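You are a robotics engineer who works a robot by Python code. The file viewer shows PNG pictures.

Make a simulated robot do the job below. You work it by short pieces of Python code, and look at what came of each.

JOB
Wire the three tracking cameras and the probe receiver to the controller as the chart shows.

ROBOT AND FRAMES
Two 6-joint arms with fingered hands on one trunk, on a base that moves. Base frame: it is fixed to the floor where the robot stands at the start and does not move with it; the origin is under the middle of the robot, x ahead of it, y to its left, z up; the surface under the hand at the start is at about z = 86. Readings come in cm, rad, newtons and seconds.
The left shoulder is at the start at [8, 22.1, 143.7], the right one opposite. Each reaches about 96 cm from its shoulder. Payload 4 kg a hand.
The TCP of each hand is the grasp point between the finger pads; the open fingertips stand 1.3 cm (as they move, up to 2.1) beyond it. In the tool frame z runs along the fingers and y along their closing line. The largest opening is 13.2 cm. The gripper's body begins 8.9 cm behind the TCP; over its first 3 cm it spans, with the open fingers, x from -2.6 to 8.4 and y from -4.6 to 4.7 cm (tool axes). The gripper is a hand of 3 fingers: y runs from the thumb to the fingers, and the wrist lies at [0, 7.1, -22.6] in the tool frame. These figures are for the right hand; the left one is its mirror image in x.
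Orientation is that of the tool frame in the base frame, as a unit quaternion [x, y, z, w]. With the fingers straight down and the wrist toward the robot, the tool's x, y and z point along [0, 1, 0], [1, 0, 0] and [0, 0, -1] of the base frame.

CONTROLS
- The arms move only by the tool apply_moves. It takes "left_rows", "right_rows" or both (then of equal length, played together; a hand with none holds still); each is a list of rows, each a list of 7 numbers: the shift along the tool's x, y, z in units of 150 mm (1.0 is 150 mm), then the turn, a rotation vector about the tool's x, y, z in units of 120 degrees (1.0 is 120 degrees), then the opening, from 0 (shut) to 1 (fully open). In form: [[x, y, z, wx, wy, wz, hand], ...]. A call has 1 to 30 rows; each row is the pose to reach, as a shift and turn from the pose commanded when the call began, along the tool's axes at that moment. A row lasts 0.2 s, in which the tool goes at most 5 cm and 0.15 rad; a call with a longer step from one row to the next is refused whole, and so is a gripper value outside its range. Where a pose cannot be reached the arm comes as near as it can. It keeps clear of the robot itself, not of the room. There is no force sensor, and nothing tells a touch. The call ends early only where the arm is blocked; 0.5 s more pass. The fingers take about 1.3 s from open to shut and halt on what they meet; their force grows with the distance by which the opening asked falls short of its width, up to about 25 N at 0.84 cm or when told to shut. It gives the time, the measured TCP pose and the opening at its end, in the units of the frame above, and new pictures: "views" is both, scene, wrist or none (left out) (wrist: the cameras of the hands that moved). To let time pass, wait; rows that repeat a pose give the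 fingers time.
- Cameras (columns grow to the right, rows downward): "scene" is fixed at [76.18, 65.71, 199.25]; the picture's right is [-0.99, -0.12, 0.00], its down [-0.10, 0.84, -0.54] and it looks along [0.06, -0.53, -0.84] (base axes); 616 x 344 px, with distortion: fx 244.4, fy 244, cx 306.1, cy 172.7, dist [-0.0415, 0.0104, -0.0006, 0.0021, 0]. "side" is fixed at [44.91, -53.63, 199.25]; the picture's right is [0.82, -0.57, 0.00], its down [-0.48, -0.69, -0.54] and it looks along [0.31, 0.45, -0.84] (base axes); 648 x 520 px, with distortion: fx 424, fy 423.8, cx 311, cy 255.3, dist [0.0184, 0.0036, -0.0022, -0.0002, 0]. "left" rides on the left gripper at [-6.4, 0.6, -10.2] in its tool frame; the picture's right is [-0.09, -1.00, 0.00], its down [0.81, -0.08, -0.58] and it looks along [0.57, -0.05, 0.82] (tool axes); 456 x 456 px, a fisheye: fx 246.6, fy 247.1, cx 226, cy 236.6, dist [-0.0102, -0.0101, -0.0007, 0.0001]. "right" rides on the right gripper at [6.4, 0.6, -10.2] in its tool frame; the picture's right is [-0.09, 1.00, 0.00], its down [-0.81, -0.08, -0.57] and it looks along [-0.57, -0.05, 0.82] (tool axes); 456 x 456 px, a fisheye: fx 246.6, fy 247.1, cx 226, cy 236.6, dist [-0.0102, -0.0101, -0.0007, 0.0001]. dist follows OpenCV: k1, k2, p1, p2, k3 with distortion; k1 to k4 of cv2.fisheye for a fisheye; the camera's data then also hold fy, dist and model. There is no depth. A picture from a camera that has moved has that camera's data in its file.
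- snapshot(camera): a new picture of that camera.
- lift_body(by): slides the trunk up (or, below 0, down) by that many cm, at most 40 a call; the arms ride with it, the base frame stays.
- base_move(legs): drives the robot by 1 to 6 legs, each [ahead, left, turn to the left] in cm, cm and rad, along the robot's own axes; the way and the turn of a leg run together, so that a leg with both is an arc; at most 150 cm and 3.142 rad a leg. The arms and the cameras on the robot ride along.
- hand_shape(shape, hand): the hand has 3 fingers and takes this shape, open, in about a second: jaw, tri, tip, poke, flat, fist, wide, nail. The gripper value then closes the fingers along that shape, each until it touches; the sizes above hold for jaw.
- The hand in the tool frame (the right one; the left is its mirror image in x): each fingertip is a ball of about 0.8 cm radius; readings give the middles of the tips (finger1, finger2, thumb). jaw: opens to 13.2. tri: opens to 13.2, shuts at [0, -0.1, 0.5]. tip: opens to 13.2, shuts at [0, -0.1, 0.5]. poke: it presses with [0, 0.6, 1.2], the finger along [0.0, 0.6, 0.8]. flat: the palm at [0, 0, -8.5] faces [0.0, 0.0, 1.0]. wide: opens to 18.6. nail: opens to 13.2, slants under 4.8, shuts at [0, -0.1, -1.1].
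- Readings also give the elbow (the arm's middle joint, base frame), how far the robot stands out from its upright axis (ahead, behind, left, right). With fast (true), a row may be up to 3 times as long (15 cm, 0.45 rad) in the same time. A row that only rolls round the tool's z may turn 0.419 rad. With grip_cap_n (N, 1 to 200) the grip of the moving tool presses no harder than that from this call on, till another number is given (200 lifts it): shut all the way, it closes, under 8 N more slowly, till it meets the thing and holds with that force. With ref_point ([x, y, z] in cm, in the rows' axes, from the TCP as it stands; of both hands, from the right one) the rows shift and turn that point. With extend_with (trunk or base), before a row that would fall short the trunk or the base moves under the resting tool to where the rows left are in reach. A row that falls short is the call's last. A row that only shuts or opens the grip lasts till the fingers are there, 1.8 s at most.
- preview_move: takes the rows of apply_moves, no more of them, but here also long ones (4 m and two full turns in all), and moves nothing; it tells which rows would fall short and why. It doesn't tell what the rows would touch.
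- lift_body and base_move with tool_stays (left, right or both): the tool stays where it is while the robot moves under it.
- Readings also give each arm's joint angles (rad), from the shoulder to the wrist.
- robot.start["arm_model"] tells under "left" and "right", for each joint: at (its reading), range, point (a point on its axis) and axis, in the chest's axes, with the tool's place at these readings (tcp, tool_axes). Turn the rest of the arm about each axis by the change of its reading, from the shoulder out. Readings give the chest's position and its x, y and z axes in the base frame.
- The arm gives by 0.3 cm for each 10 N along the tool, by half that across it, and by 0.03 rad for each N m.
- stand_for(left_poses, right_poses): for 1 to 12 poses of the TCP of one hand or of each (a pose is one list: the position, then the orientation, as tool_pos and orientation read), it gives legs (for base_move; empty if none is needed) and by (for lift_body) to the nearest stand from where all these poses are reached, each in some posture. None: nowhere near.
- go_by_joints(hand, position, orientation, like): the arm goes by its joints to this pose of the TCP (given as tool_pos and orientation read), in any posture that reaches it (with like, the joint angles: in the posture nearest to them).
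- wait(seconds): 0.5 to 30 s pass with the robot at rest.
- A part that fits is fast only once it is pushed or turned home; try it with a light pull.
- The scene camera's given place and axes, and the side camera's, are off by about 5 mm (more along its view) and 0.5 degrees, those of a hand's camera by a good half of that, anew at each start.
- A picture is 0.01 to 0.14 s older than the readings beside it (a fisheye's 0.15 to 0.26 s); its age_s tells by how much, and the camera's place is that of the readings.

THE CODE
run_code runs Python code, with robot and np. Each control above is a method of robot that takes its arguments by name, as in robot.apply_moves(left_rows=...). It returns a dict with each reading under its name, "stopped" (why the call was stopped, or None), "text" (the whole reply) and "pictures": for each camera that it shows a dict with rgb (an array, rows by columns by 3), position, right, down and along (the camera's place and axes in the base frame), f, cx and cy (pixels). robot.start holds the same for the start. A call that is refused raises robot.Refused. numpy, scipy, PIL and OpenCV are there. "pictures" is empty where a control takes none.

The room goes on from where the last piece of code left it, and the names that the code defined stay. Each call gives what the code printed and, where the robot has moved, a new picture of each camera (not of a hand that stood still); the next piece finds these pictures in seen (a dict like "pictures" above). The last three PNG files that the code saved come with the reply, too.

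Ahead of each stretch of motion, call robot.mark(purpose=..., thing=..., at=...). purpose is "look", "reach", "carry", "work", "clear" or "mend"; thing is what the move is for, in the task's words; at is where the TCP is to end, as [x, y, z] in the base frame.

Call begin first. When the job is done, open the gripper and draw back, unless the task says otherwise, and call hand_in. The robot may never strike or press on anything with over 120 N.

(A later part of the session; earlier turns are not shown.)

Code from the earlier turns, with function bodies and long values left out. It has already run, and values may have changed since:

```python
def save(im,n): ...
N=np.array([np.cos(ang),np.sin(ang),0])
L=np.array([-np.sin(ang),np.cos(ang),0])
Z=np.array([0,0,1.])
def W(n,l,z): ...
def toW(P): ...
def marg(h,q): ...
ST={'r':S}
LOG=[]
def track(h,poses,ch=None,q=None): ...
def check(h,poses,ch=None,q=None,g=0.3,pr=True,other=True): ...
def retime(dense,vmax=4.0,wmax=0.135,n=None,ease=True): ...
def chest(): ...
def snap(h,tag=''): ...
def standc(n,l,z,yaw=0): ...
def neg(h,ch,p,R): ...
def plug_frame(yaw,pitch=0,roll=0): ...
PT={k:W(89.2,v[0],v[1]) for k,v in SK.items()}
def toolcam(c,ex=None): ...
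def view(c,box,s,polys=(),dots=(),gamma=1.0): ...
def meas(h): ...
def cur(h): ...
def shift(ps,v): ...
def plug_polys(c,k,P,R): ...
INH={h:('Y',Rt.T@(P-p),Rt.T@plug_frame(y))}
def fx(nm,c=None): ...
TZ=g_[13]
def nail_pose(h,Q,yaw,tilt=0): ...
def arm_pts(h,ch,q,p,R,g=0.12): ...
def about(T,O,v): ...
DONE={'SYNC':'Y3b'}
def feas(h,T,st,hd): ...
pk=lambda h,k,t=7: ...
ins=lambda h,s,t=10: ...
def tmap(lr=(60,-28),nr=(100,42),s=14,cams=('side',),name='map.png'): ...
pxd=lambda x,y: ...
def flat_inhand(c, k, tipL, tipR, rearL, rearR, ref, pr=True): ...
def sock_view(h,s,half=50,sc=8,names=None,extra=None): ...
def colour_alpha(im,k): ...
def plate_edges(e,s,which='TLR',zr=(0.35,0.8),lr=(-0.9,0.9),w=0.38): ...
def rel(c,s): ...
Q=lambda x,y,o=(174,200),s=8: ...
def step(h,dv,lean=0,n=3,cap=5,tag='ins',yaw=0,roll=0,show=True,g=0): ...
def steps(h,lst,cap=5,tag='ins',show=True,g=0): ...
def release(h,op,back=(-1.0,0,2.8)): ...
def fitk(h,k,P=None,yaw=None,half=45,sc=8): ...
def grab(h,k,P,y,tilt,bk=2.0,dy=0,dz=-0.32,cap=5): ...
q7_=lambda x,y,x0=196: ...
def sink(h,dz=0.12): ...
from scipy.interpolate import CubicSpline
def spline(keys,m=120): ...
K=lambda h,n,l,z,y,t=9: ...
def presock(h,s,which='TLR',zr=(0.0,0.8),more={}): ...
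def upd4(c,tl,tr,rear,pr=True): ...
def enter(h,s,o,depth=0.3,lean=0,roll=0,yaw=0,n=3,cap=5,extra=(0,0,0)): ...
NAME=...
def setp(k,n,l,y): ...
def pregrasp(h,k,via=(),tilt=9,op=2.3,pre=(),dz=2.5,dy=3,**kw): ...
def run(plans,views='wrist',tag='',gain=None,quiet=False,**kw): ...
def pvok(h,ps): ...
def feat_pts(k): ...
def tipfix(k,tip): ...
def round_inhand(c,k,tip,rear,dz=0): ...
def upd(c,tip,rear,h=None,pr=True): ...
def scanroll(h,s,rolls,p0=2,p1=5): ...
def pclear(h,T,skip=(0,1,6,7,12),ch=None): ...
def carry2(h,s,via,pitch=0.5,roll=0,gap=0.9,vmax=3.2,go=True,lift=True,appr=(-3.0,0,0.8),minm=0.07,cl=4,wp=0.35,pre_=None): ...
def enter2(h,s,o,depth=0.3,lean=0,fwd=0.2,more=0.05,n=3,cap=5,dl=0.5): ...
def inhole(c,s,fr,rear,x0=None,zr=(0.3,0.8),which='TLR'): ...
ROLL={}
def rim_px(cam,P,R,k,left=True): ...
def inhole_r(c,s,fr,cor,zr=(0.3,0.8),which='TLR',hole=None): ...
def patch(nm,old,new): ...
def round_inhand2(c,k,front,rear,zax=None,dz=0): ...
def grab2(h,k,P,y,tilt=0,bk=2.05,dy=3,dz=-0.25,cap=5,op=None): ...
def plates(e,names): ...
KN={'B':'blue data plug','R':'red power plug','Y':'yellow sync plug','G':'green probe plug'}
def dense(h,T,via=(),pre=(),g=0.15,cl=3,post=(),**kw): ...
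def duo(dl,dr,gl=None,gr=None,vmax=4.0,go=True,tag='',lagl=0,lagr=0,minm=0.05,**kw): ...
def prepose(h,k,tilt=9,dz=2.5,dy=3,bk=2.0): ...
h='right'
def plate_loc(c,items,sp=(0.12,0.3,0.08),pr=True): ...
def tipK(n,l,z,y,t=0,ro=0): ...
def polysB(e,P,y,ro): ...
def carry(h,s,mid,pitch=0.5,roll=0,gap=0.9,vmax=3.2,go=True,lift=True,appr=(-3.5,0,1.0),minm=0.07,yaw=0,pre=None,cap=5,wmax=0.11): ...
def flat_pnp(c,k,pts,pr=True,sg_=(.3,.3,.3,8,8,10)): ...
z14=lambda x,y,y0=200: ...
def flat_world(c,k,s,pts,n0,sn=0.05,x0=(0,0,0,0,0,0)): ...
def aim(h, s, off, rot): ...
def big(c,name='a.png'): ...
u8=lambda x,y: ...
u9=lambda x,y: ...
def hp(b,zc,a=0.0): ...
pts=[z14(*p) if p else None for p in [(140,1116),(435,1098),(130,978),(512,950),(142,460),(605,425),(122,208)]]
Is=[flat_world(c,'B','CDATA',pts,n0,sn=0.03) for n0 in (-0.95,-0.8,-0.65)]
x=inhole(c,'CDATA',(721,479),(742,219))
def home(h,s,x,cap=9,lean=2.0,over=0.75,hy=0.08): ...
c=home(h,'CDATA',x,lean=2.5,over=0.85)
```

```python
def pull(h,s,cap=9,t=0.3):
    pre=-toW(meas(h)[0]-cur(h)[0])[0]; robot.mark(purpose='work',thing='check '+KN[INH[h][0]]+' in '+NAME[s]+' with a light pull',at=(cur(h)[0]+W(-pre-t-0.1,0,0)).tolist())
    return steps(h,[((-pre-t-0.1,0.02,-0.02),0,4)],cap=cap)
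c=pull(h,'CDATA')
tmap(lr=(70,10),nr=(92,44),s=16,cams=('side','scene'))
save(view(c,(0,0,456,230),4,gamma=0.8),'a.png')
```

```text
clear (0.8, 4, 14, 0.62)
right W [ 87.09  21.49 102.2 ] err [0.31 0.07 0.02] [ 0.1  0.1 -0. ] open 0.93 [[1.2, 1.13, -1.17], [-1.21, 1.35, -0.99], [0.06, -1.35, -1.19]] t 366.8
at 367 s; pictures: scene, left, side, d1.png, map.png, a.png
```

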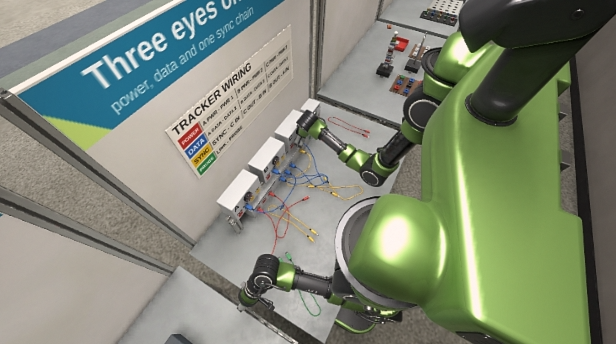

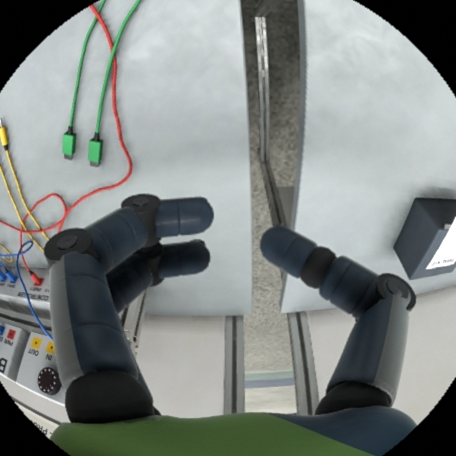

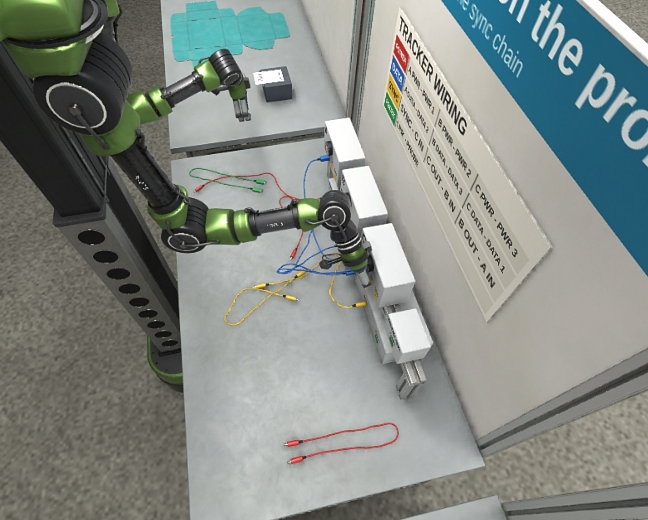

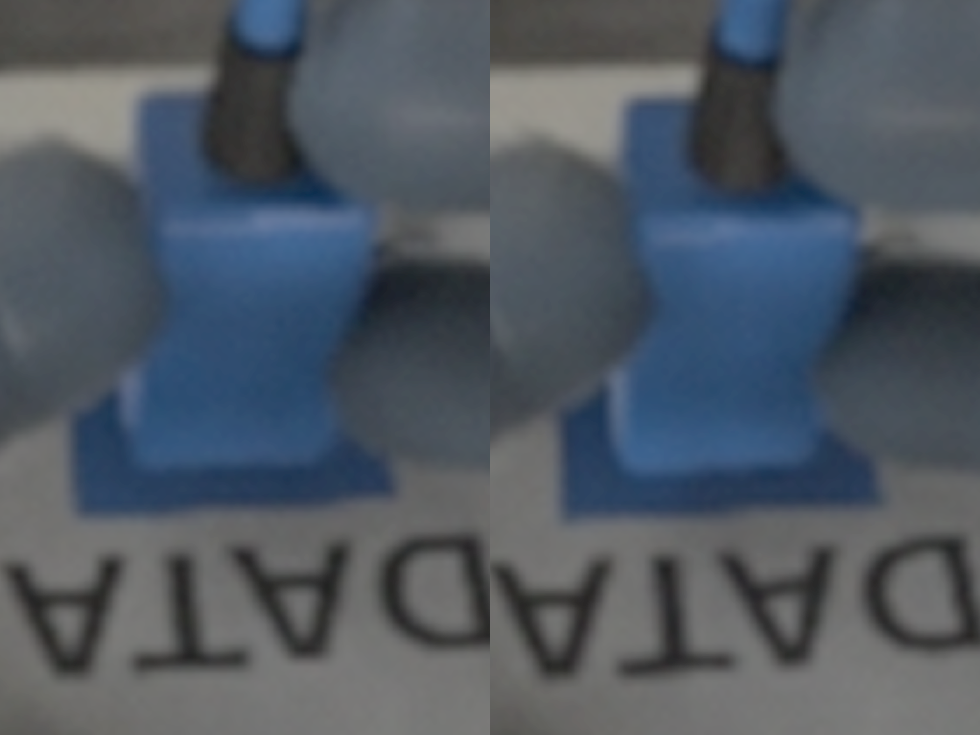

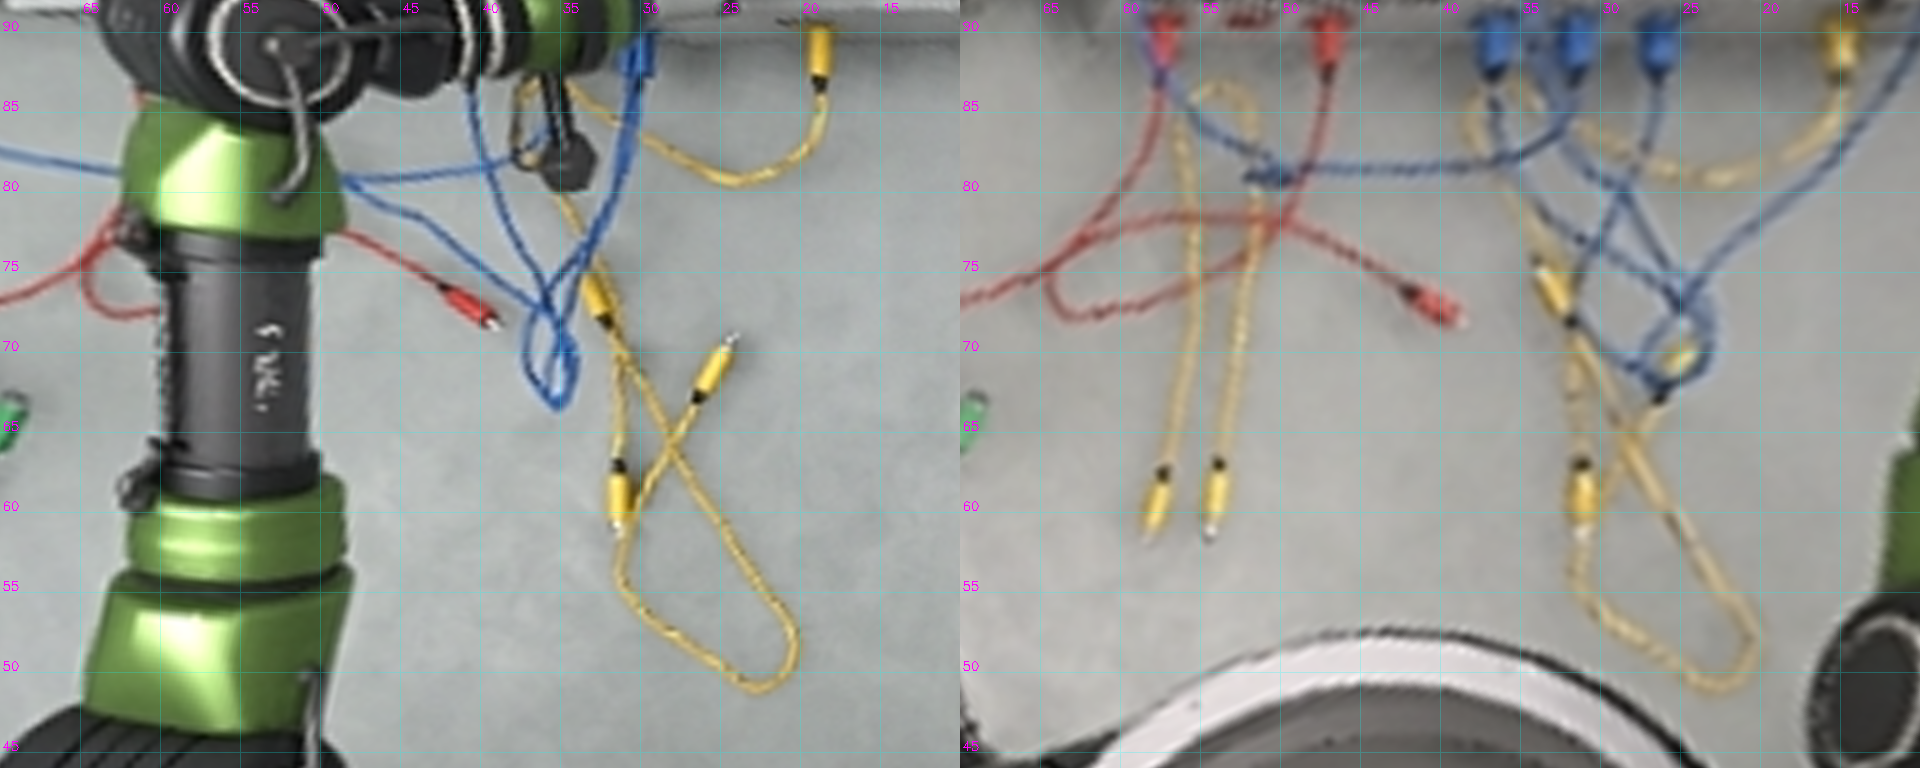

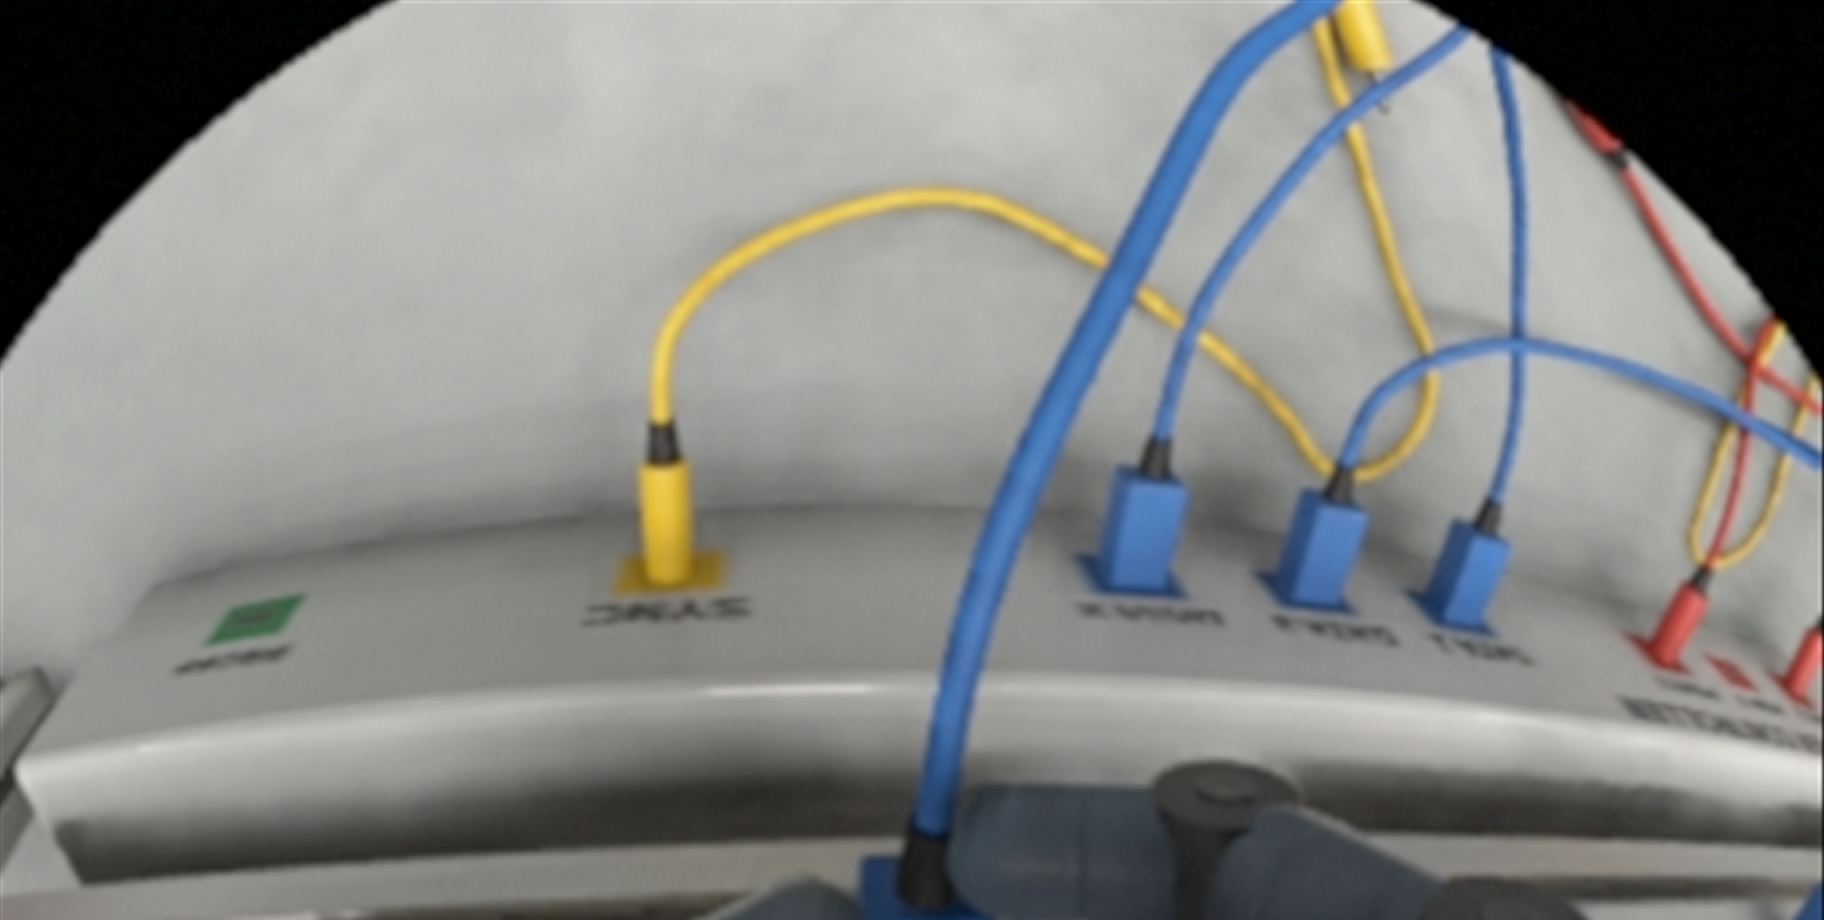

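```python
DONE['CDATA']='B2a'
s_=fx('side',snap('side'))
setp('R2a',72.8,40.8,-118); setp('Y3a',61,31.4,181); setp('Y2b',68.8,25.6,-31); setp('Y2a',73.7,33,27); setp('Y1a',60,58.1,172); setp('Y1b',60.7,54.3,175); setp('R1a',45.8,74.8,-143); setp('Ga',67.2,73.2,-22); setp('Gb',65.6,69.7,-25); setp('R3a',62,-14.1,177); setp('R3b',62.1,-17.8,183)
def scan(name,h,T,n0s=(32,24),ls=(10,20,30,40,48,55),z=157.25,yaw=0):
    print(name,h[0],*[f'| n0={n0}: '+' '.join('%5.2f'%feas(h,T,(n0,l,z,yaw),0)[0] for l in ls) for n0 in n0s])
print('l0 =',(10,20,30,40,48,55))
for k,hh in (('R2a','right'),('R1a','right'),('R3a','right'),('Ga','right'),('Gb','right'),('R3a','left'),('Y3a','left'),('Y2a','left'),('Y2b','left'),('Y1a','left'),('Y1b','left'),('Ga','left')): scan('pick '+k,hh,pk(hh,k,0 if k[0]!='G' else 9))
for s,hh in (('CPWR','right'),('BPWR','right'),('APWR','right'),('P2','right'),('PROBE','right'),('LINK','right'),('P2','left'),('CIN','left'),('COUT','left'),('BIN','left'),('BOUT','left'),('AIN','left'),('LINK','left')): scan('ins '+s,hh,ins(hh,s,10))
```

```text
l0 = (10, 20, 30, 40, 48, 55)
pick R2a r | n0=32: -1.00 -1.00  0.34  0.29  0.17  0.09 | n0=24: -1.00 -1.00 -1.00  0.19  0.25  0.17
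pick R1a r | n0=32: -1.00 -1.00 -1.00  0.01  0.52  0.56 | n0=24: -1.00 -1.00 -1.00 -1.00  0.46  0.75
pick R3a r | n0=32:  0.41  0.21  0.11  0.12  0.13 -1.00 | n0=24:  0.44  0.28  0.21  0.24 -1.00 -1.00
pick Ga r | n0=32: -1.00 -1.00 -1.00 -1.00 -1.00 -1.00 | n0=24: -1.00 -1.00 -1.00 -1.00 -1.00 -1.00
pick Gb r | n0=32: -1.00 -1.00 -1.00 -1.00 -1.00  0.16 | n0=24: -1.00 -1.00 -1.00 -1.00 -1.00 -1.00
pick R3a l | n0=32:  0.58 -1.00 -1.00 -1.00 -1.00 -1.00 | n0=24:  0.32 -1.00 -1.00 -1.00 -1.00 -1.00
pick Y3a l | n0=32:  0.45  0.75  0.85  0.83  0.68  0.60 | n0=24:  0.47  0.69  0.88  0.88  0.68  0.41
pick Y2a l | n0=32:  0.23  0.12  0.08  0.17 -1.00 -1.00 | n0=24:  0.29  0.22  0.22 -1.00 -1.00 -1.00
pick Y2b l | n0=32:  0.65  0.47  0.38  0.39 -1.00 -1.00 | n0=24:  0.71  0.57  0.51 -0.06 -1.00 -1.00
pick Y1a l | n0=32:  0.03  0.07  0.21  0.46  0.69  0.83 | n0=24:  0.12  0.14  0.26  0.44  0.62  0.75
pick Y1b l | n0=32:  0.05  0.13  0.32  0.59  0.80  0.89 | n0=24:  0.14  0.20  0.35  0.56  0.72  0.85
pick Ga l | n0=32:  0.00  0.25  0.62  0.76  0.74  0.73 | n0=24:  0.27  0.51  0.82  0.95  0.93  0.77
ins CPWR r | n0=32:  0.18  0.08  0.11  0.20  0.30  0.40 | n0=24: -1.00  0.24  0.25  0.30  0.38  0.47
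ins BPWR r | n0=32: -1.00 -1.00  0.10  0.08  0.09  0.14 | n0=24: -1.00 -1.00 -1.00  0.17  0.24  0.26
ins APWR r | n0=32: -1.00 -1.00 -1.00 -1.00 -1.00  0.12 | n0=24: -1.00 -1.00 -1.00 -1.00 -1.00 -1.00
ins P2 r | n0=32: -1.00 -1.00 -1.00 -1.00 -0.07  0.37 | n0=24: -1.00 -1.00 -1.00 -1.00 -1.00 -1.00
ins PROBE r | n0=32:  0.43  0.49  0.62  0.77  0.71  0.60 | n0=24: -1.00  0.20  0.37  0.37  0.28  0.06
ins LINK r | n0=32:  0.15  0.27  0.41  0.56  0.67  0.77 | n0=24:  0.27  0.36  0.47  0.60  0.72  0.60
ins P2 l | n0=32:  0.68  0.77  0.62  0.49  0.44  0.24 | n0=24:  0.23  0.37  0.36  0.19 -1.00 -1.00
ins CIN l | n0=32:  0.13  0.08  0.12 -1.00 -1.00 -1.00 | n0=24:  0.26  0.25 -1.00 -1.00 -1.00 -1.00
ins COUT l | n0=32:  0.10  0.08  0.11 -1.00 -1.00 -1.00 | n0=24:  0.25  0.17 -1.00 -1.00 -1.00 -1.00
ins BIN l | n0=32:  0.39  0.25  0.14  0.08  0.09  0.12 | n0=24:  0.46  0.34  0.26  0.25 -0.17 -1.00
ins BOUT l | n0=32:  0.33  0.20  0.11  0.08  0.14 -1.00 | n0=24:  0.41  0.30  0.25  0.24 -1.00 -1.00
ins AIN l | n0=32:  0.69  0.55  0.41  0.26  0.17  0.11 | n0=24:  0.72  0.60  0.47  0.35  0.28  0.25
ins LINK l | n0=32:  0.09 -1.00 -1.00 -1.00 -1.00 -1.00 | n0=24: -0.18 -1.00 -1.00 -1.00 -1.00 -1.00
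at 367 s; pictures: none, as the robot has not moved
```

```python
def cord_pts(keys,m=12):
    P=np.array([W(n,l,TZ+z) for n,l,z in keys]); u=np.linspace(0,len(P)-1,m*len(P)); return CubicSpline(np.arange(len(P)),P)(u)
CORDS={'B1':cord_pts([(85.3,42.45,16.7),(81,41,16.2),(77,37,14),(72,30.3,9.3),(66.5,30.6,7.7),(71,32,5),(79,29.5,4),(85.3,28.4,3.7)]),
 'B2':cord_pts([(85.3,21.5,16.7),(81,22,16),(76,25,13.5),(70,29,9),(66.5,30.6,7.7),(73,30.3,8),(80,36.5,4.5),(85.3,38.4,3.7)]),
 'B3':cord_pts([(85.3,33.4,3.7),(81.5,37,3.7),(80.5,45,3.5),(80,53,4),(79,60,9),(80.5,63,15),(85.3,63.4,16.7)])}
def cord_clear(h,ps,g=0.15,pr=True):
    ch=chest(); Qs=track(h,ps); out={}
    for nm,C in CORDS.items():
        ds=[]
        for q,T in zip(Qs,ps):
            P,r=arm_pts(h,ch,q,*T,g); D=np.linalg.norm(P[:,None]-C[None],axis=2)-r[:,None]-0.2; ds.append((D.min(),int(D.min(1).argmin())))
        i=int(np.argmin([d[0] for d in ds])); out[nm]=(round(ds[i][0],1),i,ds[i][1])
    if pr: print({k:(float(v[0]),v[1],v[2]) for k,v in out.items()},'of',len(ps))
    return out
T0=cur(h); Tp=prepose(h,'R2a',3,2.3,3,2.3)
keys=[T0,shift(T0,W(-0.7,0,1.4)),about(shift(T0,W(-3,0,3.2)),T0[0],-3*L),K(h,76,28,107,-20,20),K(h,69,40,103,-70,18),K(h,68,45.5,94,-108,9),Tp]
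ps=retime(spline(keys),3.6,0.125); d=check(h,ps,g=0.17); cord_clear(h,ps[4:]); pvok(h,ps); print([(toW(p[0]).round(0).tolist(),float(round(marg(h,q),2))) for p,q in zip(ps[::2],track(h,ps)[::2])])
Tg=shift(Tp,-2.55*Z); cord_clear(h,[Tg]); print(pclear(h,Tg))
```

```text
right {'n': 23, 'marg': np.float64(-0.5), 'at': 13, 'jstep': np.float64(0.22), 'clear': (0.8, 4, 14), 'cat': 0, 'other': np.float64(22.4), 'qend': [-0.17, 0.09, 1.31, 0.38, -2.0, 0.69]}
{'B1': (1.0, 18, 19), 'B2': (2.8, 18, 9), 'B3': (2.3, 18, 2)} of 19
preview: right hand would fall short: row 8, 9, 10, 11, 12, 13, 14, 15, 16, 17, 18, 19, 20, 21, 22, 23 (row 8: joint 5 at its end (1 is at the shoulder); short by 0.5 cm and 0.035 rad; another posture of the arm reaches the last pose; with extend_with the robot looks for a place from which the rows are in re
[([86.0, 21.0, 103.0], 0.59), ([82.0, 22.0, 106.0], 0.56), ([79.0, 25.0, 106.0], 0.34), ([76.0, 28.0, 106.0], 0.09), ([74.0, 32.0, 106.0], -0.17), ([72.0, 35.0, 105.0], -0.37), ([70.0, 38.0, 103.0], -0.49), ([68.0, 41.0, 101.0], -0.49), ([68.0, 43.0, 98.0], -0.38), ([68.0, 45.0, 94.0], -0.21), ([71.0, 44.0, 90.0], -0.04), ([73.0, 42.0, 88.0], 0.01)]
{'B1': (-0.2, 0, 23), 'B2': (2.0, 0, 9), 'B3': (1.1, 0, 3)} of 1
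(3.1, 5, 35, 0.09)
at 367 s; pictures: scene, side
```

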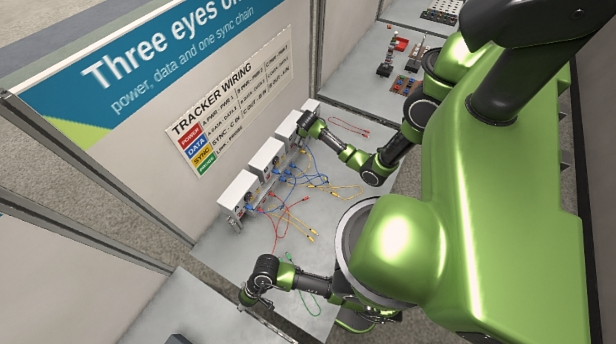

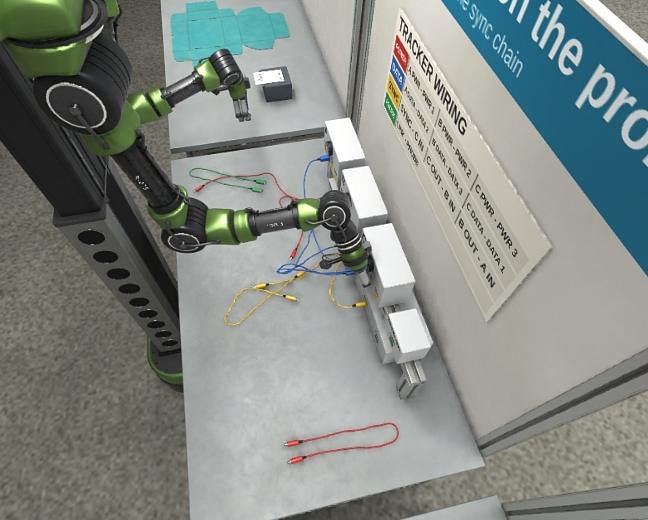

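```python
def KR(h,n,l,z,y,t=0,ro=0):
    T=K(h,n,l,z,y,t); return about(T,W(n,l,z),plug_frame(y)[:,0]*ro)
Tg=shift(Tp,-2.55*Z)
ck=[Tg,shift(Tg,1.4*Z),KR(h,71.5,43,90.5,-100,3,0),KR(h,70.5,45,95,-58,6,0),KR(h,72,43,103,-20,14,0),KR(h,77,32,107,-5,16,0),KR(h,83,26.5,104,-3,8,0),ins(h,'CPWR',6)]
cp=spline(ck,40)
def pathmarg(h,ps,st):
    chh=standc(*st); ms=[]
    for T in ps:
        q=neg(h,chh,*T)
        if q is None: return -1
        ms.append(min(marg(h,q),q[2]-0.45))
    return round(float(min(ms)),2)
for n0 in (32,28,24,20,16):
    print(n0,[(l0,pathmarg(h,cp,(n0,l0,157.25,0))) for l0 in (30,35,40,45,50,55)])
for yaw in (-15,15):
    print('yaw',yaw,[(n0,l0,pathmarg(h,cp,(n0,l0,157.25,yaw))) for n0 in (28,22) for l0 in (45,55)])
```

```text
32 [(30, -0.29), (35, -0.31), (40, -0.31), (45, -0.31), (50, -0.3), (55, -0.27)]
28 [(30, -1), (35, -0.25), (40, -0.26), (45, -0.27), (50, -0.26), (55, -0.24)]
24 [(30, -1), (35, -1), (40, -0.2), (45, -0.21), (50, -0.21), (55, -0.2)]
20 [(30, -1), (35, -1), (40, -1), (45, -1), (50, -0.15), (55, -0.15)]
16 [(30, -1), (35, -1), (40, -1), (45, -1), (50, -1), (55, -1)]
yaw -15 [(28, 45, -0.18), (28, 55, -0.18), (22, 45, -1), (22, 55, -1)]
yaw 15 [(28, 45, -0.32), (28, 55, -0.27), (22, 45, -0.26), (22, 55, -0.23)]
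at 367 s; pictures: none, as the robot has not moved
```

```python
ch=chest()
def mg(h,T,ch_=None):
    q=neg(h,ch_ or ch,*T); return -9 if q is None else min(marg(h,q),q[2]-0.45)
for (n,l) in ((72,43),(76,44),(76,34),(78,27)):
    print('n,l',n,l)
    for z in (89,95,101,106):
        print('  z',z,' | '.join('y%d: '%y+' '.join('%5.2f'%mg(h,KR(h,n,l,z,y,t,ro)) for t,ro in ((3,0),(20,0),(10,15))) for y in (-110,-70,-30,0,25)))
```

```text
n,l 72 43
  z 89 y-110:  0.01 -0.05  0.15 | y-70: -0.08 -0.09  0.12 | y-30:  0.05  0.11  0.29 | y0:  0.27  0.42  0.52 | y25:  0.53  0.77  0.73
  z 95 y-110: -0.16 -0.23 -0.02 | y-70: -0.27 -0.27 -0.06 | y-30: -0.12 -0.04  0.12 | y0:  0.13  0.29  0.36 | y25:  0.40  0.65  0.57
  z 101 y-110: -0.32 -0.40 -0.19 | y-70: -0.44 -0.44 -0.23 | y-30: -0.27 -0.18 -0.04 | y0: -0.01  0.16  0.20 | y25:  0.26  0.52  0.42
  z 106 y-110: -0.45 -0.54 -0.33 | y-70: -0.58 -0.58 -0.38 | y-30: -0.39 -0.29 -0.17 | y0: -0.12  0.06  0.07 | y25:  0.15  0.40  0.28
n,l 76 44
  z 89 y-110:  0.04  0.01  0.17 | y-70: -0.05 -0.04  0.13 | y-30:  0.08  0.14  0.30 | y0:  0.30  0.44  0.52 | y25:  0.56  0.79  0.73
  z 95 y-110: -0.14 -0.20 -0.01 | y-70: -0.24 -0.24 -0.05 | y-30: -0.09 -0.01  0.13 | y0:  0.15  0.31  0.36 | y25:  0.42  0.66  0.57
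  z 101 y-110: -0.30 -0.37 -0.18 | y-70: -0.42 -0.41 -0.22 | y-30: -0.24 -0.15 -0.03 | y0:  0.02  0.19  0.21 | y25:  0.29  0.54  0.41
  z 106 y-110: -0.43 -0.51 -0.32 | y-70: -0.56 -0.55 -0.36 | y-30: -0.36 -0.26 -0.16 | y0: -0.09  0.09  0.08 | y25:  0.18  0.42  0.28
n,l 76 34
  z 89 y-110: -0.04 -0.06  0.12 | y-70: -0.04 -0.02  0.17 | y-30:  0.17  0.27  0.40 | y0:  0.44  0.64  0.65 | y25:  0.73  0.88  0.85
  z 95 y-110: -0.22 -0.26 -0.06 | y-70: -0.22 -0.20 -0.01 | y-30:  0.01  0.13  0.24 | y0:  0.31  0.52  0.49 | y25:  0.59  0.73  0.69
  z 101 y-110: -0.39 -0.44 -0.23 | y-70: -0.39 -0.36 -0.18 | y-30: -0.13  0.00  0.08 | y0:  0.17  0.39  0.34 | y25:  0.46  0.55  0.53
  z 106 y-110: -0.53 -0.58 -0.37 | y-70: -0.53 -0.48 -0.32 | y-30: -0.24 -0.10 -0.05 | y0:  0.06  0.29  0.20 | y25:  0.34  0.41  0.39
n,l 78 27
  z 89 y-110: -0.03 -0.04  0.13 | y-70:  0.02  0.05  0.22 | y-30:  0.27  0.40  0.49 | y0:  0.57  0.81  0.74 | y25:  0.87  0.92  0.92
  z 95 y-110: -0.23 -0.24 -0.06 | y-70: -0.16 -0.11  0.05 | y-30:  0.12  0.27  0.33 | y0:  0.44  0.68  0.58 | y25:  0.73  0.76  0.76
  z 101 y-110: -0.40 -0.43 -0.23 | y-70: -0.33 -0.27 -0.12 | y-30: -0.01  0.14  0.18 | y0:  0.30  0.56  0.42 | y25:  0.59  0.58  0.59
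  z 106 y-110: -0.54 -0.57 -0.37 | y-70: -0.45 -0.38 -0.25 | y-30: -0.12  0.04  0.05 | y0:  0.19  0.44  0.29 | y25:  0.46  0.45  0.45
at 367 s; pictures: none, as the robot has not moved
```

```python
T0=cur(h); Tp=prepose(h,'R2a',3,1.7,3,2.3); Tp=about(Tp,Tp[0],plug_frame(-115)[:,0]*4)
keys=[T0,shift(T0,W(-0.7,0,1.4)),about(shift(T0,W(-3,0,3.2)),T0[0],-3*L),KR(h,76,31,107,8,20),KR(h,72.5,43,102,5,16,4),KR(h,71.5,45,95,-25,10,16),KR(h,71.5,44,91,-70,6,22),KR(h,72.3,42.5,89.8,-100,3,14),Tp]
ps=retime(spline(keys),3.6,0.125); d=check(h,ps,g=0.17); cord_clear(h,ps[4:]); pvok(h,ps); print([(toW(p[0]).round(0).tolist(),float(round(marg(h,q),2))) for p,q in zip(ps[::2],track(h,ps)[::2])])
```

```text
right {'n': 29, 'marg': np.float64(0.07), 'at': 28, 'jstep': np.float64(0.13), 'clear': (0.8, 4, 14), 'cat': 0, 'other': np.float64(22.1), 'qend': [-0.2, 0.06, 1.35, 0.35, -1.94, 0.7]}
{'B1': (1.8, 24, 19), 'B2': (2.9, 24, 9), 'B3': (2.3, 24, 2)} of 25
preview: every row is in reach
[([86.0, 21.0, 103.0], 0.59), ([82.0, 23.0, 106.0], 0.54), ([78.0, 28.0, 106.0], 0.43), ([75.0, 35.0, 105.0], 0.37), ([73.0, 41.0, 103.0], 0.25), ([72.0, 44.0, 99.0], 0.17), ([72.0, 45.0, 96.0], 0.15), ([72.0, 45.0, 94.0], 0.15), ([72.0, 45.0, 92.0], 0.17), ([72.0, 45.0, 91.0], 0.19), ([72.0, 44.0, 90.0], 0.18), ([72.0, 43.0, 89.0], 0.16), ([72.0, 43.0, 89.0], 0.13), ([73.0, 42.0, 88.0], 0.08), ([73.0, 42.0, 88.0], 0.07)]
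at 367 s; pictures: scene, side
```

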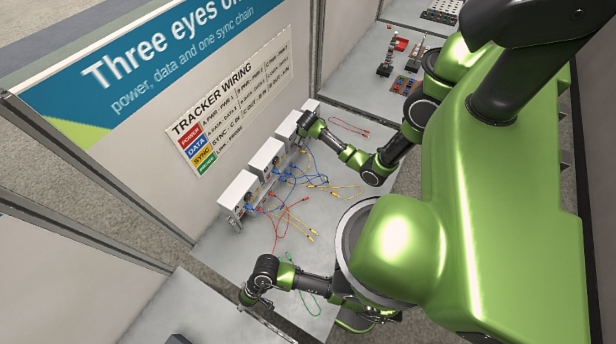

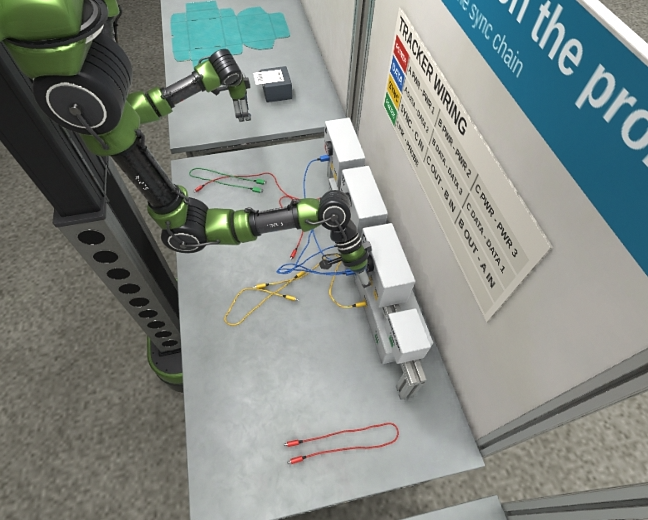

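```python
up=release(h,1.95); T0=cur(h); keys[0]=T0
ps=retime(spline(keys),3.6,0.125)
robot.mark(purpose='reach',thing='red power plug',at=Tp[0].tolist())
r=run({h:(ps,None)},tag='preR2a'); P,y=fitk(h,'R2a')
```

```text
right W [ 87.01  21.47 102.32] err [0.23 0.05 0.14] [0.1 0.1 0. ] open 2.12  t 368.1
right W [73.44 41.76 87.93] err [0.18 0.13 0.2 ] [-0.1  0.3 -0.1] open 2.12  t 374.3
plug moved by [-0.08 -0.28] yaw -124.9 rms 0.221 1043
crop origin 183 186 scale 8
at 374 s; pictures: scene, right, side, d1.png
```

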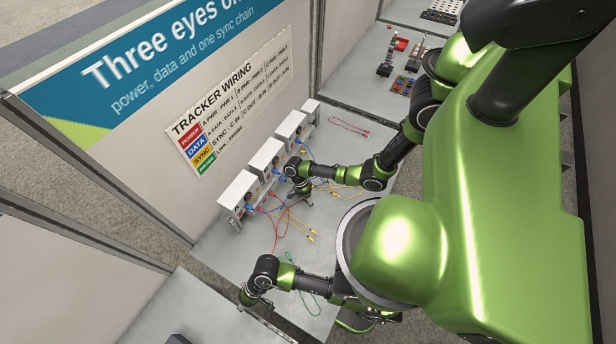

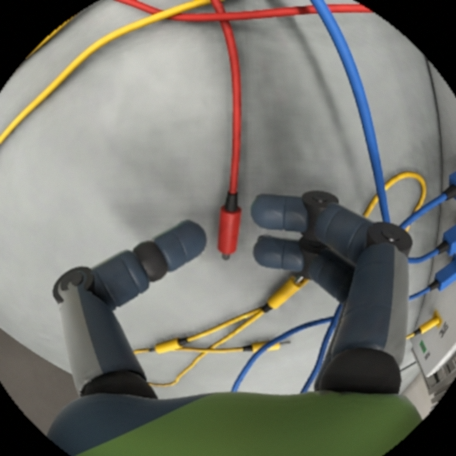

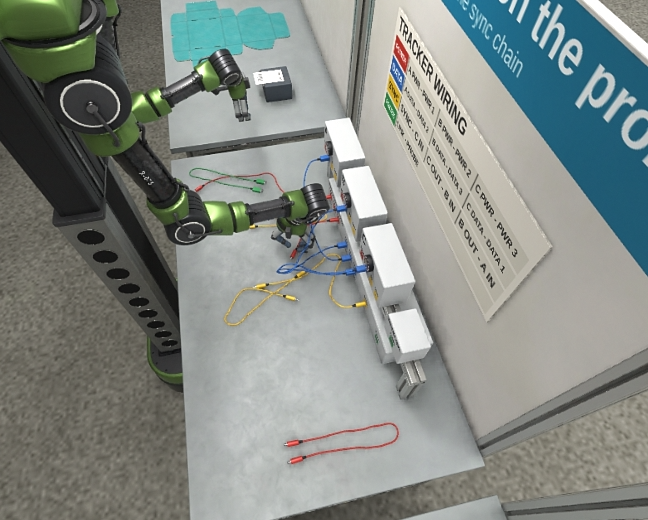

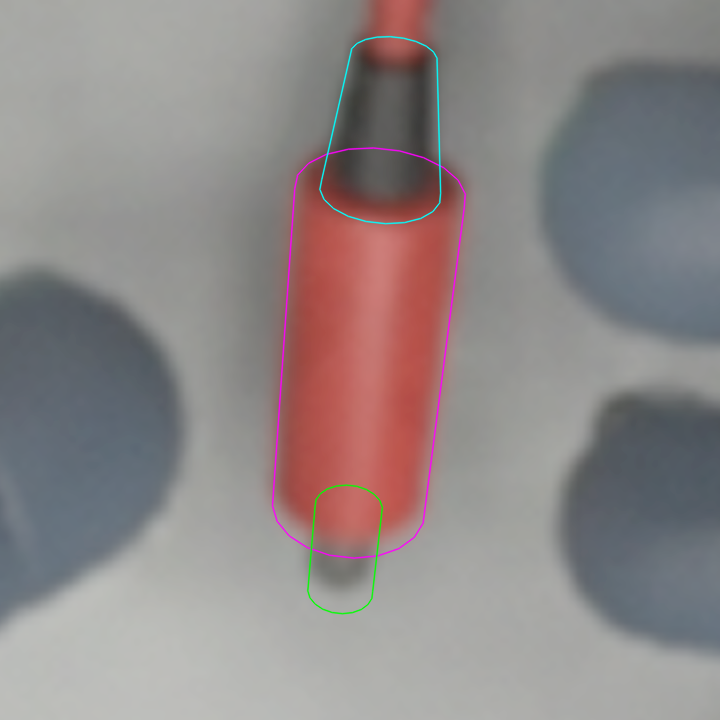

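```python
cs=[x for x in LOG if x.get('name')=='right' and 'meas' in x and abs(toW(x['meas'][0])[1]-42.5)<1 and toW(x['meas'][0])[2]>100]
ca=[x for x in LOG if x.get('name')=='right' and 'meas' in x and abs(toW(x['meas'][0])[1]-63.3)<1 and toW(x['meas'][0])[2]>100]
save(np.vstack([view(cs[2],(240,0,420,130),9,gamma=0.9),view(ca[0],(80,0,260,90),9,gamma=0.9)]),'a.png')
save(view(ST[h],(100,0,380,60),7,gamma=0.8),'b.png')
```

```text
at 374 s; pictures: a.png, b.png
```

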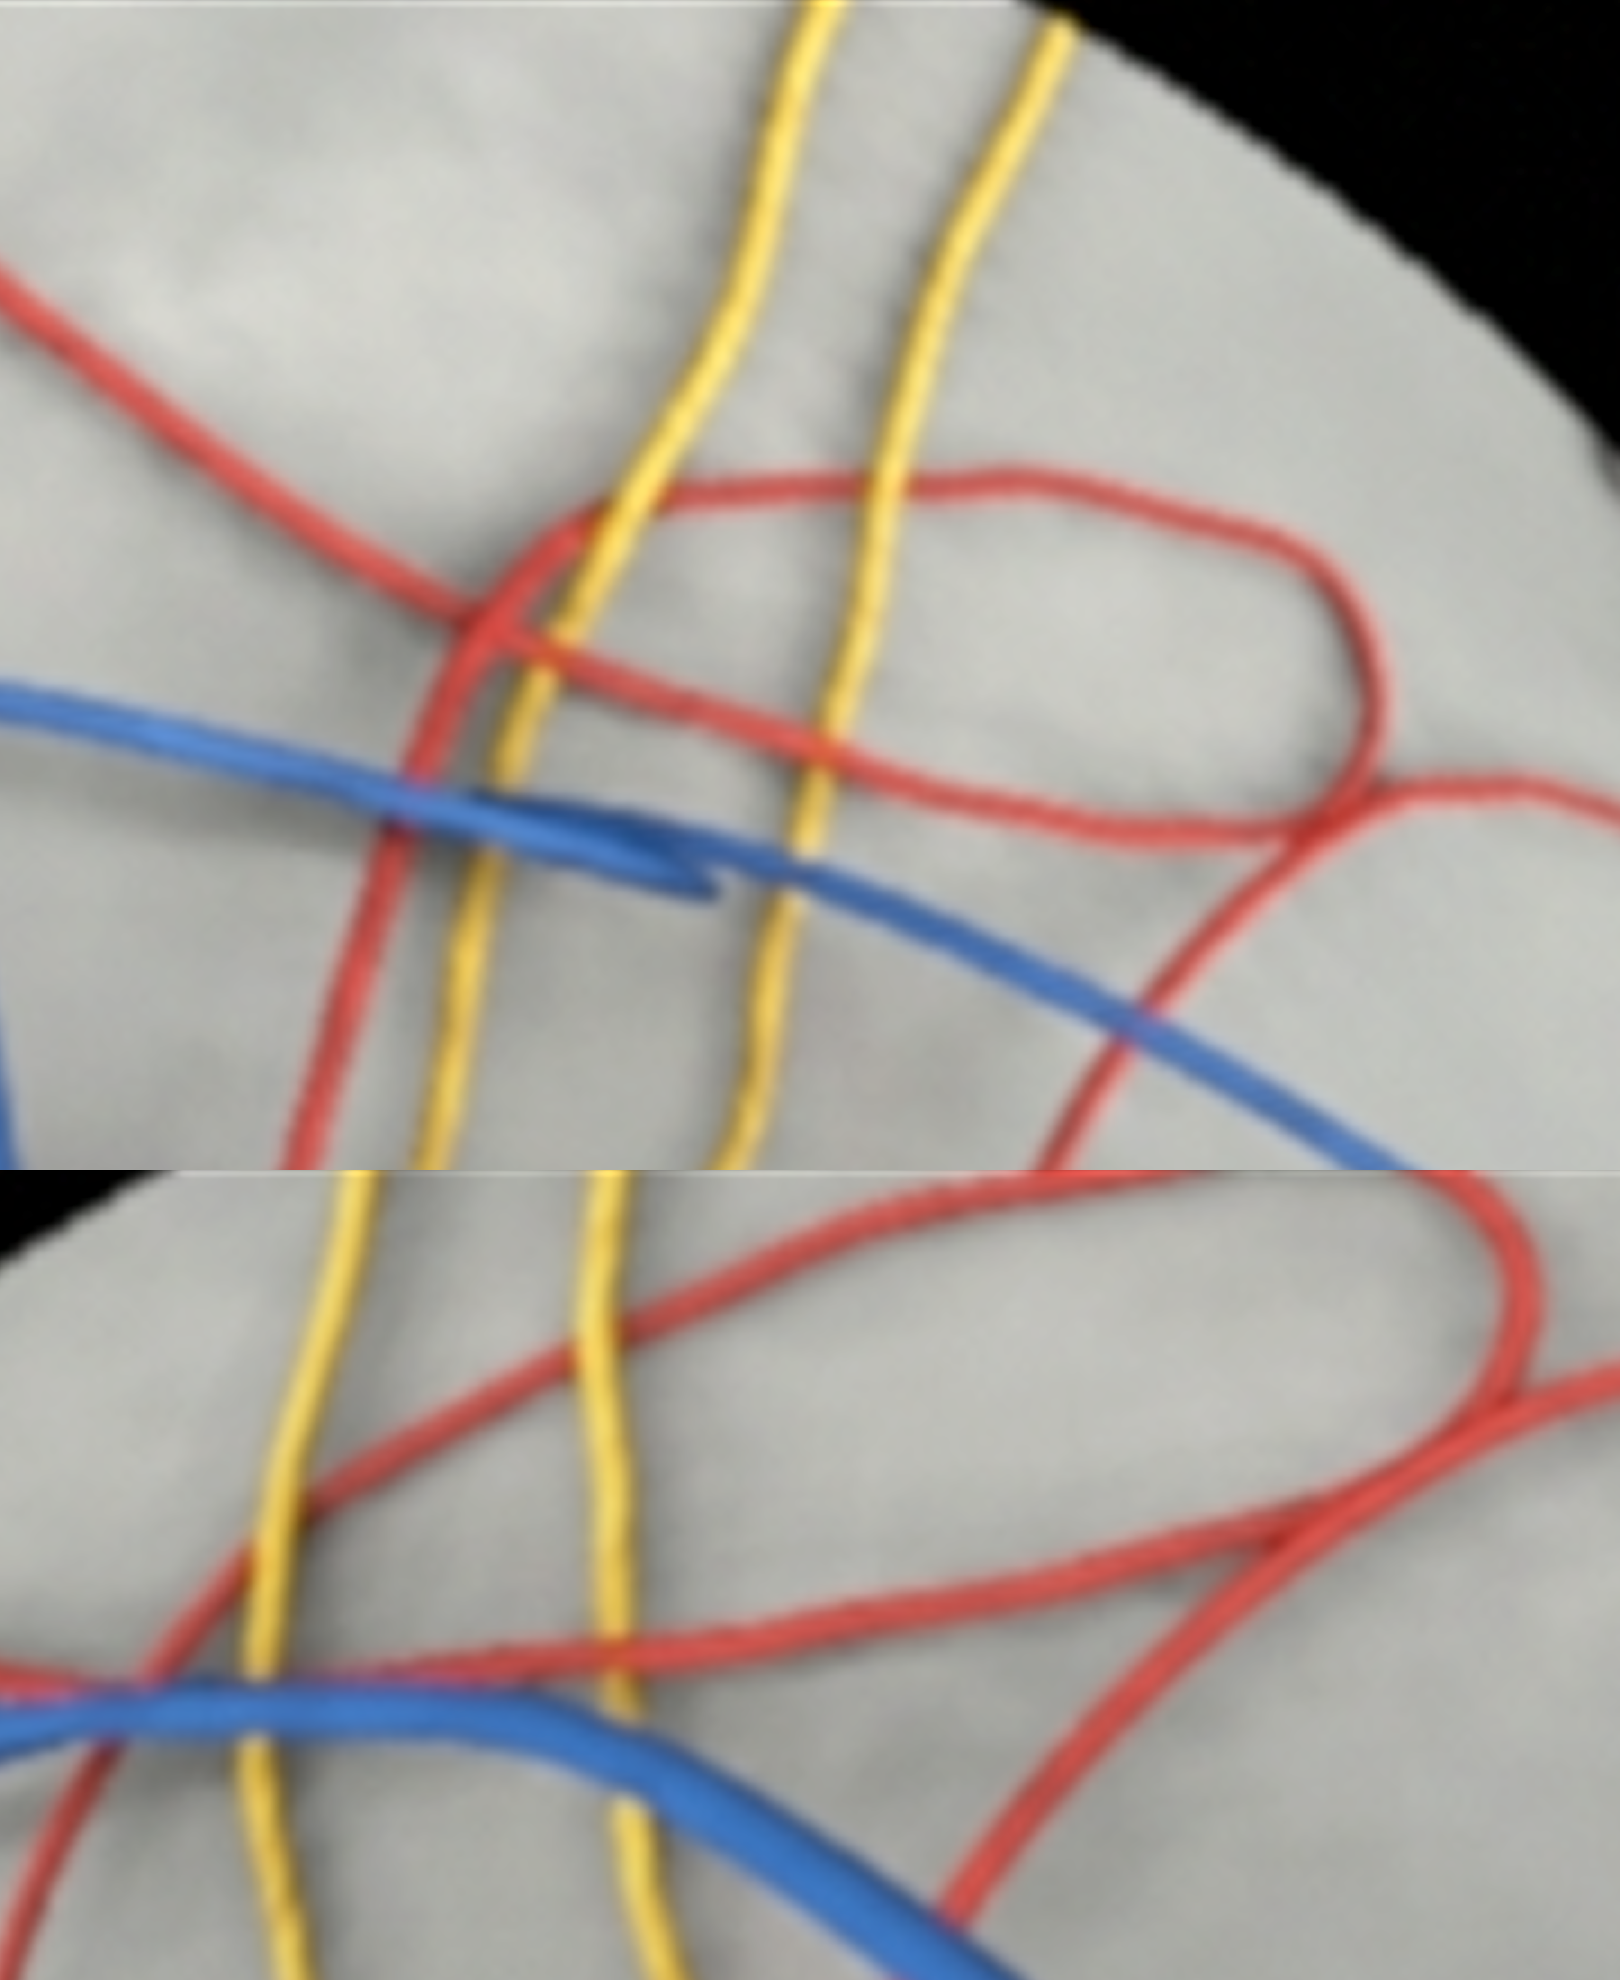

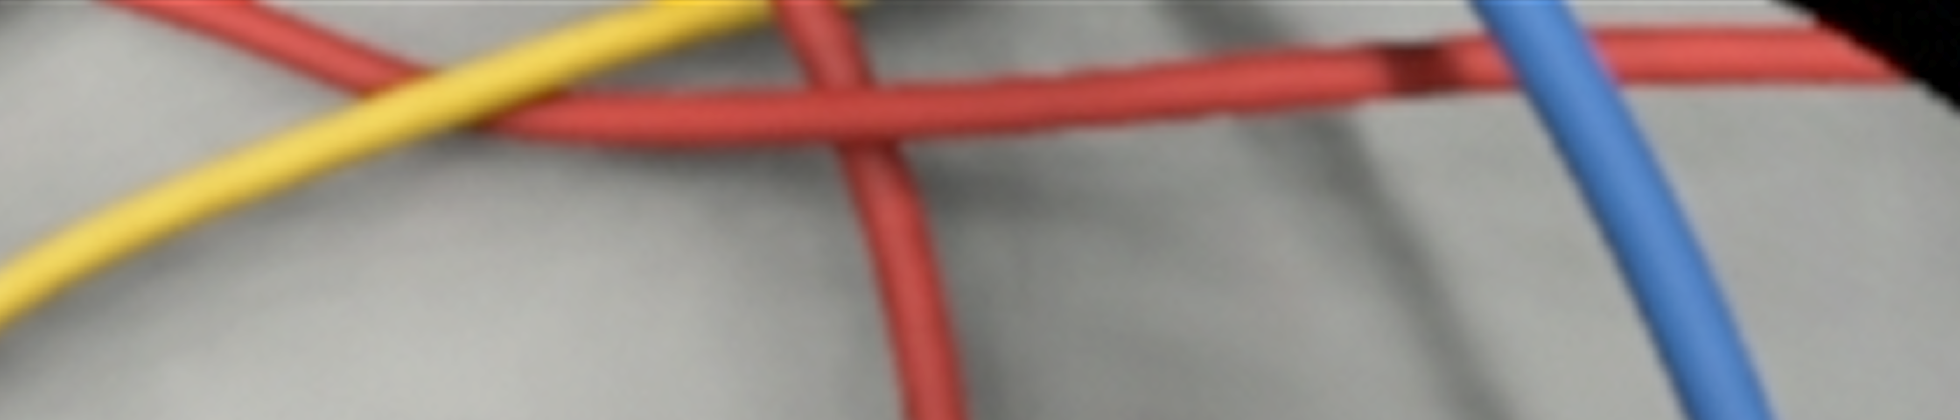

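```python
PR2a,yR2a=P,y
for (n,l) in ((45,58),(50,50),(58,48),(60,70),(68,46)):
    print('n,l',n,l)
    for z in (89,95,102):
        print('  z',z,' | '.join('y%d: '%y_+' '.join('%5.2f'%mg('left',KR('left',n,l,z,y_,t,ro)) for t,ro in ((2,0),(2,-15))) for y_ in (172,140,110,70,30,0,-25)))
for lean in (2,5,8,11):
    for yy in (0,-4):
        T=nail_pose('left',PT['BIN']-N*4.0,yy,lean); T2=nail_pose('left',PT['BIN']-N*2.3,yy,lean); print(lean,yy,round(mg('left',T),2),pclear('left',T2))
```

```text
n,l 45 58
  z 89 y172:  0.55  0.39 | y140:  0.63  0.61 | y110:  0.42  0.60 | y70:  0.09  0.34 | y30: -0.07  0.20 | y0: -0.07  0.20 | y-25:  0.02  0.29
  z 95 y172:  0.49  0.34 | y140:  0.53  0.53 | y110:  0.29  0.45 | y70: -0.06  0.19 | y30: -0.24  0.03 | y0: -0.24  0.04 | y-25: -0.14  0.13
  z 102 y172:  0.27  0.30 | y140:  0.31  0.32 | y110:  0.14  0.27 | y70: -0.23 -0.00 | y30: -0.44 -0.17 | y0: -0.44 -0.16 | y-25: -0.33 -0.06
n,l 50 50
  z 89 y172:  0.76  0.46 | y140:  0.72  0.69 | y110:  0.39  0.51 | y70:  0.06  0.26 | y30: -0.10  0.13 | y0: -0.07  0.16 | y-25:  0.04  0.26
  z 95 y172:  0.62  0.41 | y140:  0.59  0.57 | y110:  0.25  0.36 | y70: -0.10  0.10 | y30: -0.27 -0.04 | y0: -0.24 -0.01 | y-25: -0.11  0.10
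  z 102 y172:  0.41  0.36 | y140:  0.43  0.38 | y110:  0.09  0.17 | y70: -0.28 -0.10 | y30: -0.48 -0.24 | y0: -0.44 -0.21 | y-25: -0.29 -0.09
n,l 58 48
  z 89 y172:  0.94  0.67 | y140:  0.60  0.64 | y110:  0.30  0.43 | y70:  0.01  0.20 | y30: -0.08  0.13 | y0: -0.00  0.20 | y-25:  0.14  0.32
  z 95 y172:  0.75  0.61 | y140:  0.47  0.48 | y110:  0.15  0.27 | y70: -0.16  0.03 | y30: -0.26 -0.05 | y0: -0.18  0.02 | y-25: -0.01  0.16
  z 102 y172:  0.55  0.50 | y140:  0.31  0.30 | y110: -0.01  0.08 | y70: -0.34 -0.16 | y30: -0.47 -0.25 | y0: -0.36 -0.17 | y-25: -0.18 -0.03
n,l 60 70
  z 89 y172:  0.48  0.63 | y140:  0.18  0.40 | y110: -0.00  0.25 | y70: -0.09  0.17 | y30:  0.02  0.28 | y0:  0.23  0.47 | y-25:  0.48  0.66
  z 95 y172:  0.35  0.48 | y140:  0.04  0.25 | y110: -0.16  0.09 | y70: -0.26  0.01 | y30: -0.13  0.13 | y0:  0.09  0.32 | y-25:  0.35  0.51
  z 102 y172:  0.20  0.29 | y140: -0.13  0.06 | y110: -0.35 -0.11 | y70: -0.47 -0.20 | y30: -0.32 -0.07 | y0: -0.07  0.13 | y-25:  0.20  0.33
n,l 68 46
  z 89 y172:  0.88  0.82 | y140:  0.54  0.60 | y110:  0.27  0.39 | y70:  0.06  0.20 | y30:  0.02  0.17 | y0:  0.12  0.27 | y-25:  0.29  0.42
  z 95 y172:  0.74  0.65 | y140:  0.39  0.43 | y110:  0.11  0.22 | y70: -0.14  0.02 | y30: -0.18 -0.01 | y0: -0.06  0.10 | y-25:  0.13  0.25
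  z 102 y172:  0.57  0.46 | y140:  0.24  0.25 | y110: -0.06  0.04 | y70: -0.34 -0.18 | y30: -0.39 -0.21 | y0: -0.24 -0.09 | y-25: -0.03  0.07
2 0 0.03 None
2 -4 0.09 None
5 0 0.14 (-0.3, 5, 18, -0.02)
5 -4 0.16 (-0.4, 5, 18, 0.13)
8 0 0.14 (-0.0, 5, 18, 0.18)
8 -4 0.16 (-0.2, 5, 18, 0.23)
11 0 0.14 (0.3, 5, 18, 0.21)
11 -4 0.16 (0.2, 5, 18, 0.22)
at 374 s; pictures: none, as the robot has not moved
```

```python
cg=grab2('right','R2a',PR2a,yR2a,tilt=3,bk=2.25,dy=3,dz=-0.25)
cgR=cg
```

```text
right W [73.38 41.21 85.87] err [ 0.13 -0.04  0.12] [ 0.1 -0.2 -0. ] open 2.12  t 375.4
right W [73.4  41.21 85.88] err [ 0.15 -0.04  0.13] [ 0.1 -0.2 -0. ] open 0.64 [[1.15, 1.05, -1.1], [-1.23, 1.05, -1.0], [-0.02, -1.12, -1.26]] t 376.9
at 377 s; pictures: scene, right, side, d1.png
```

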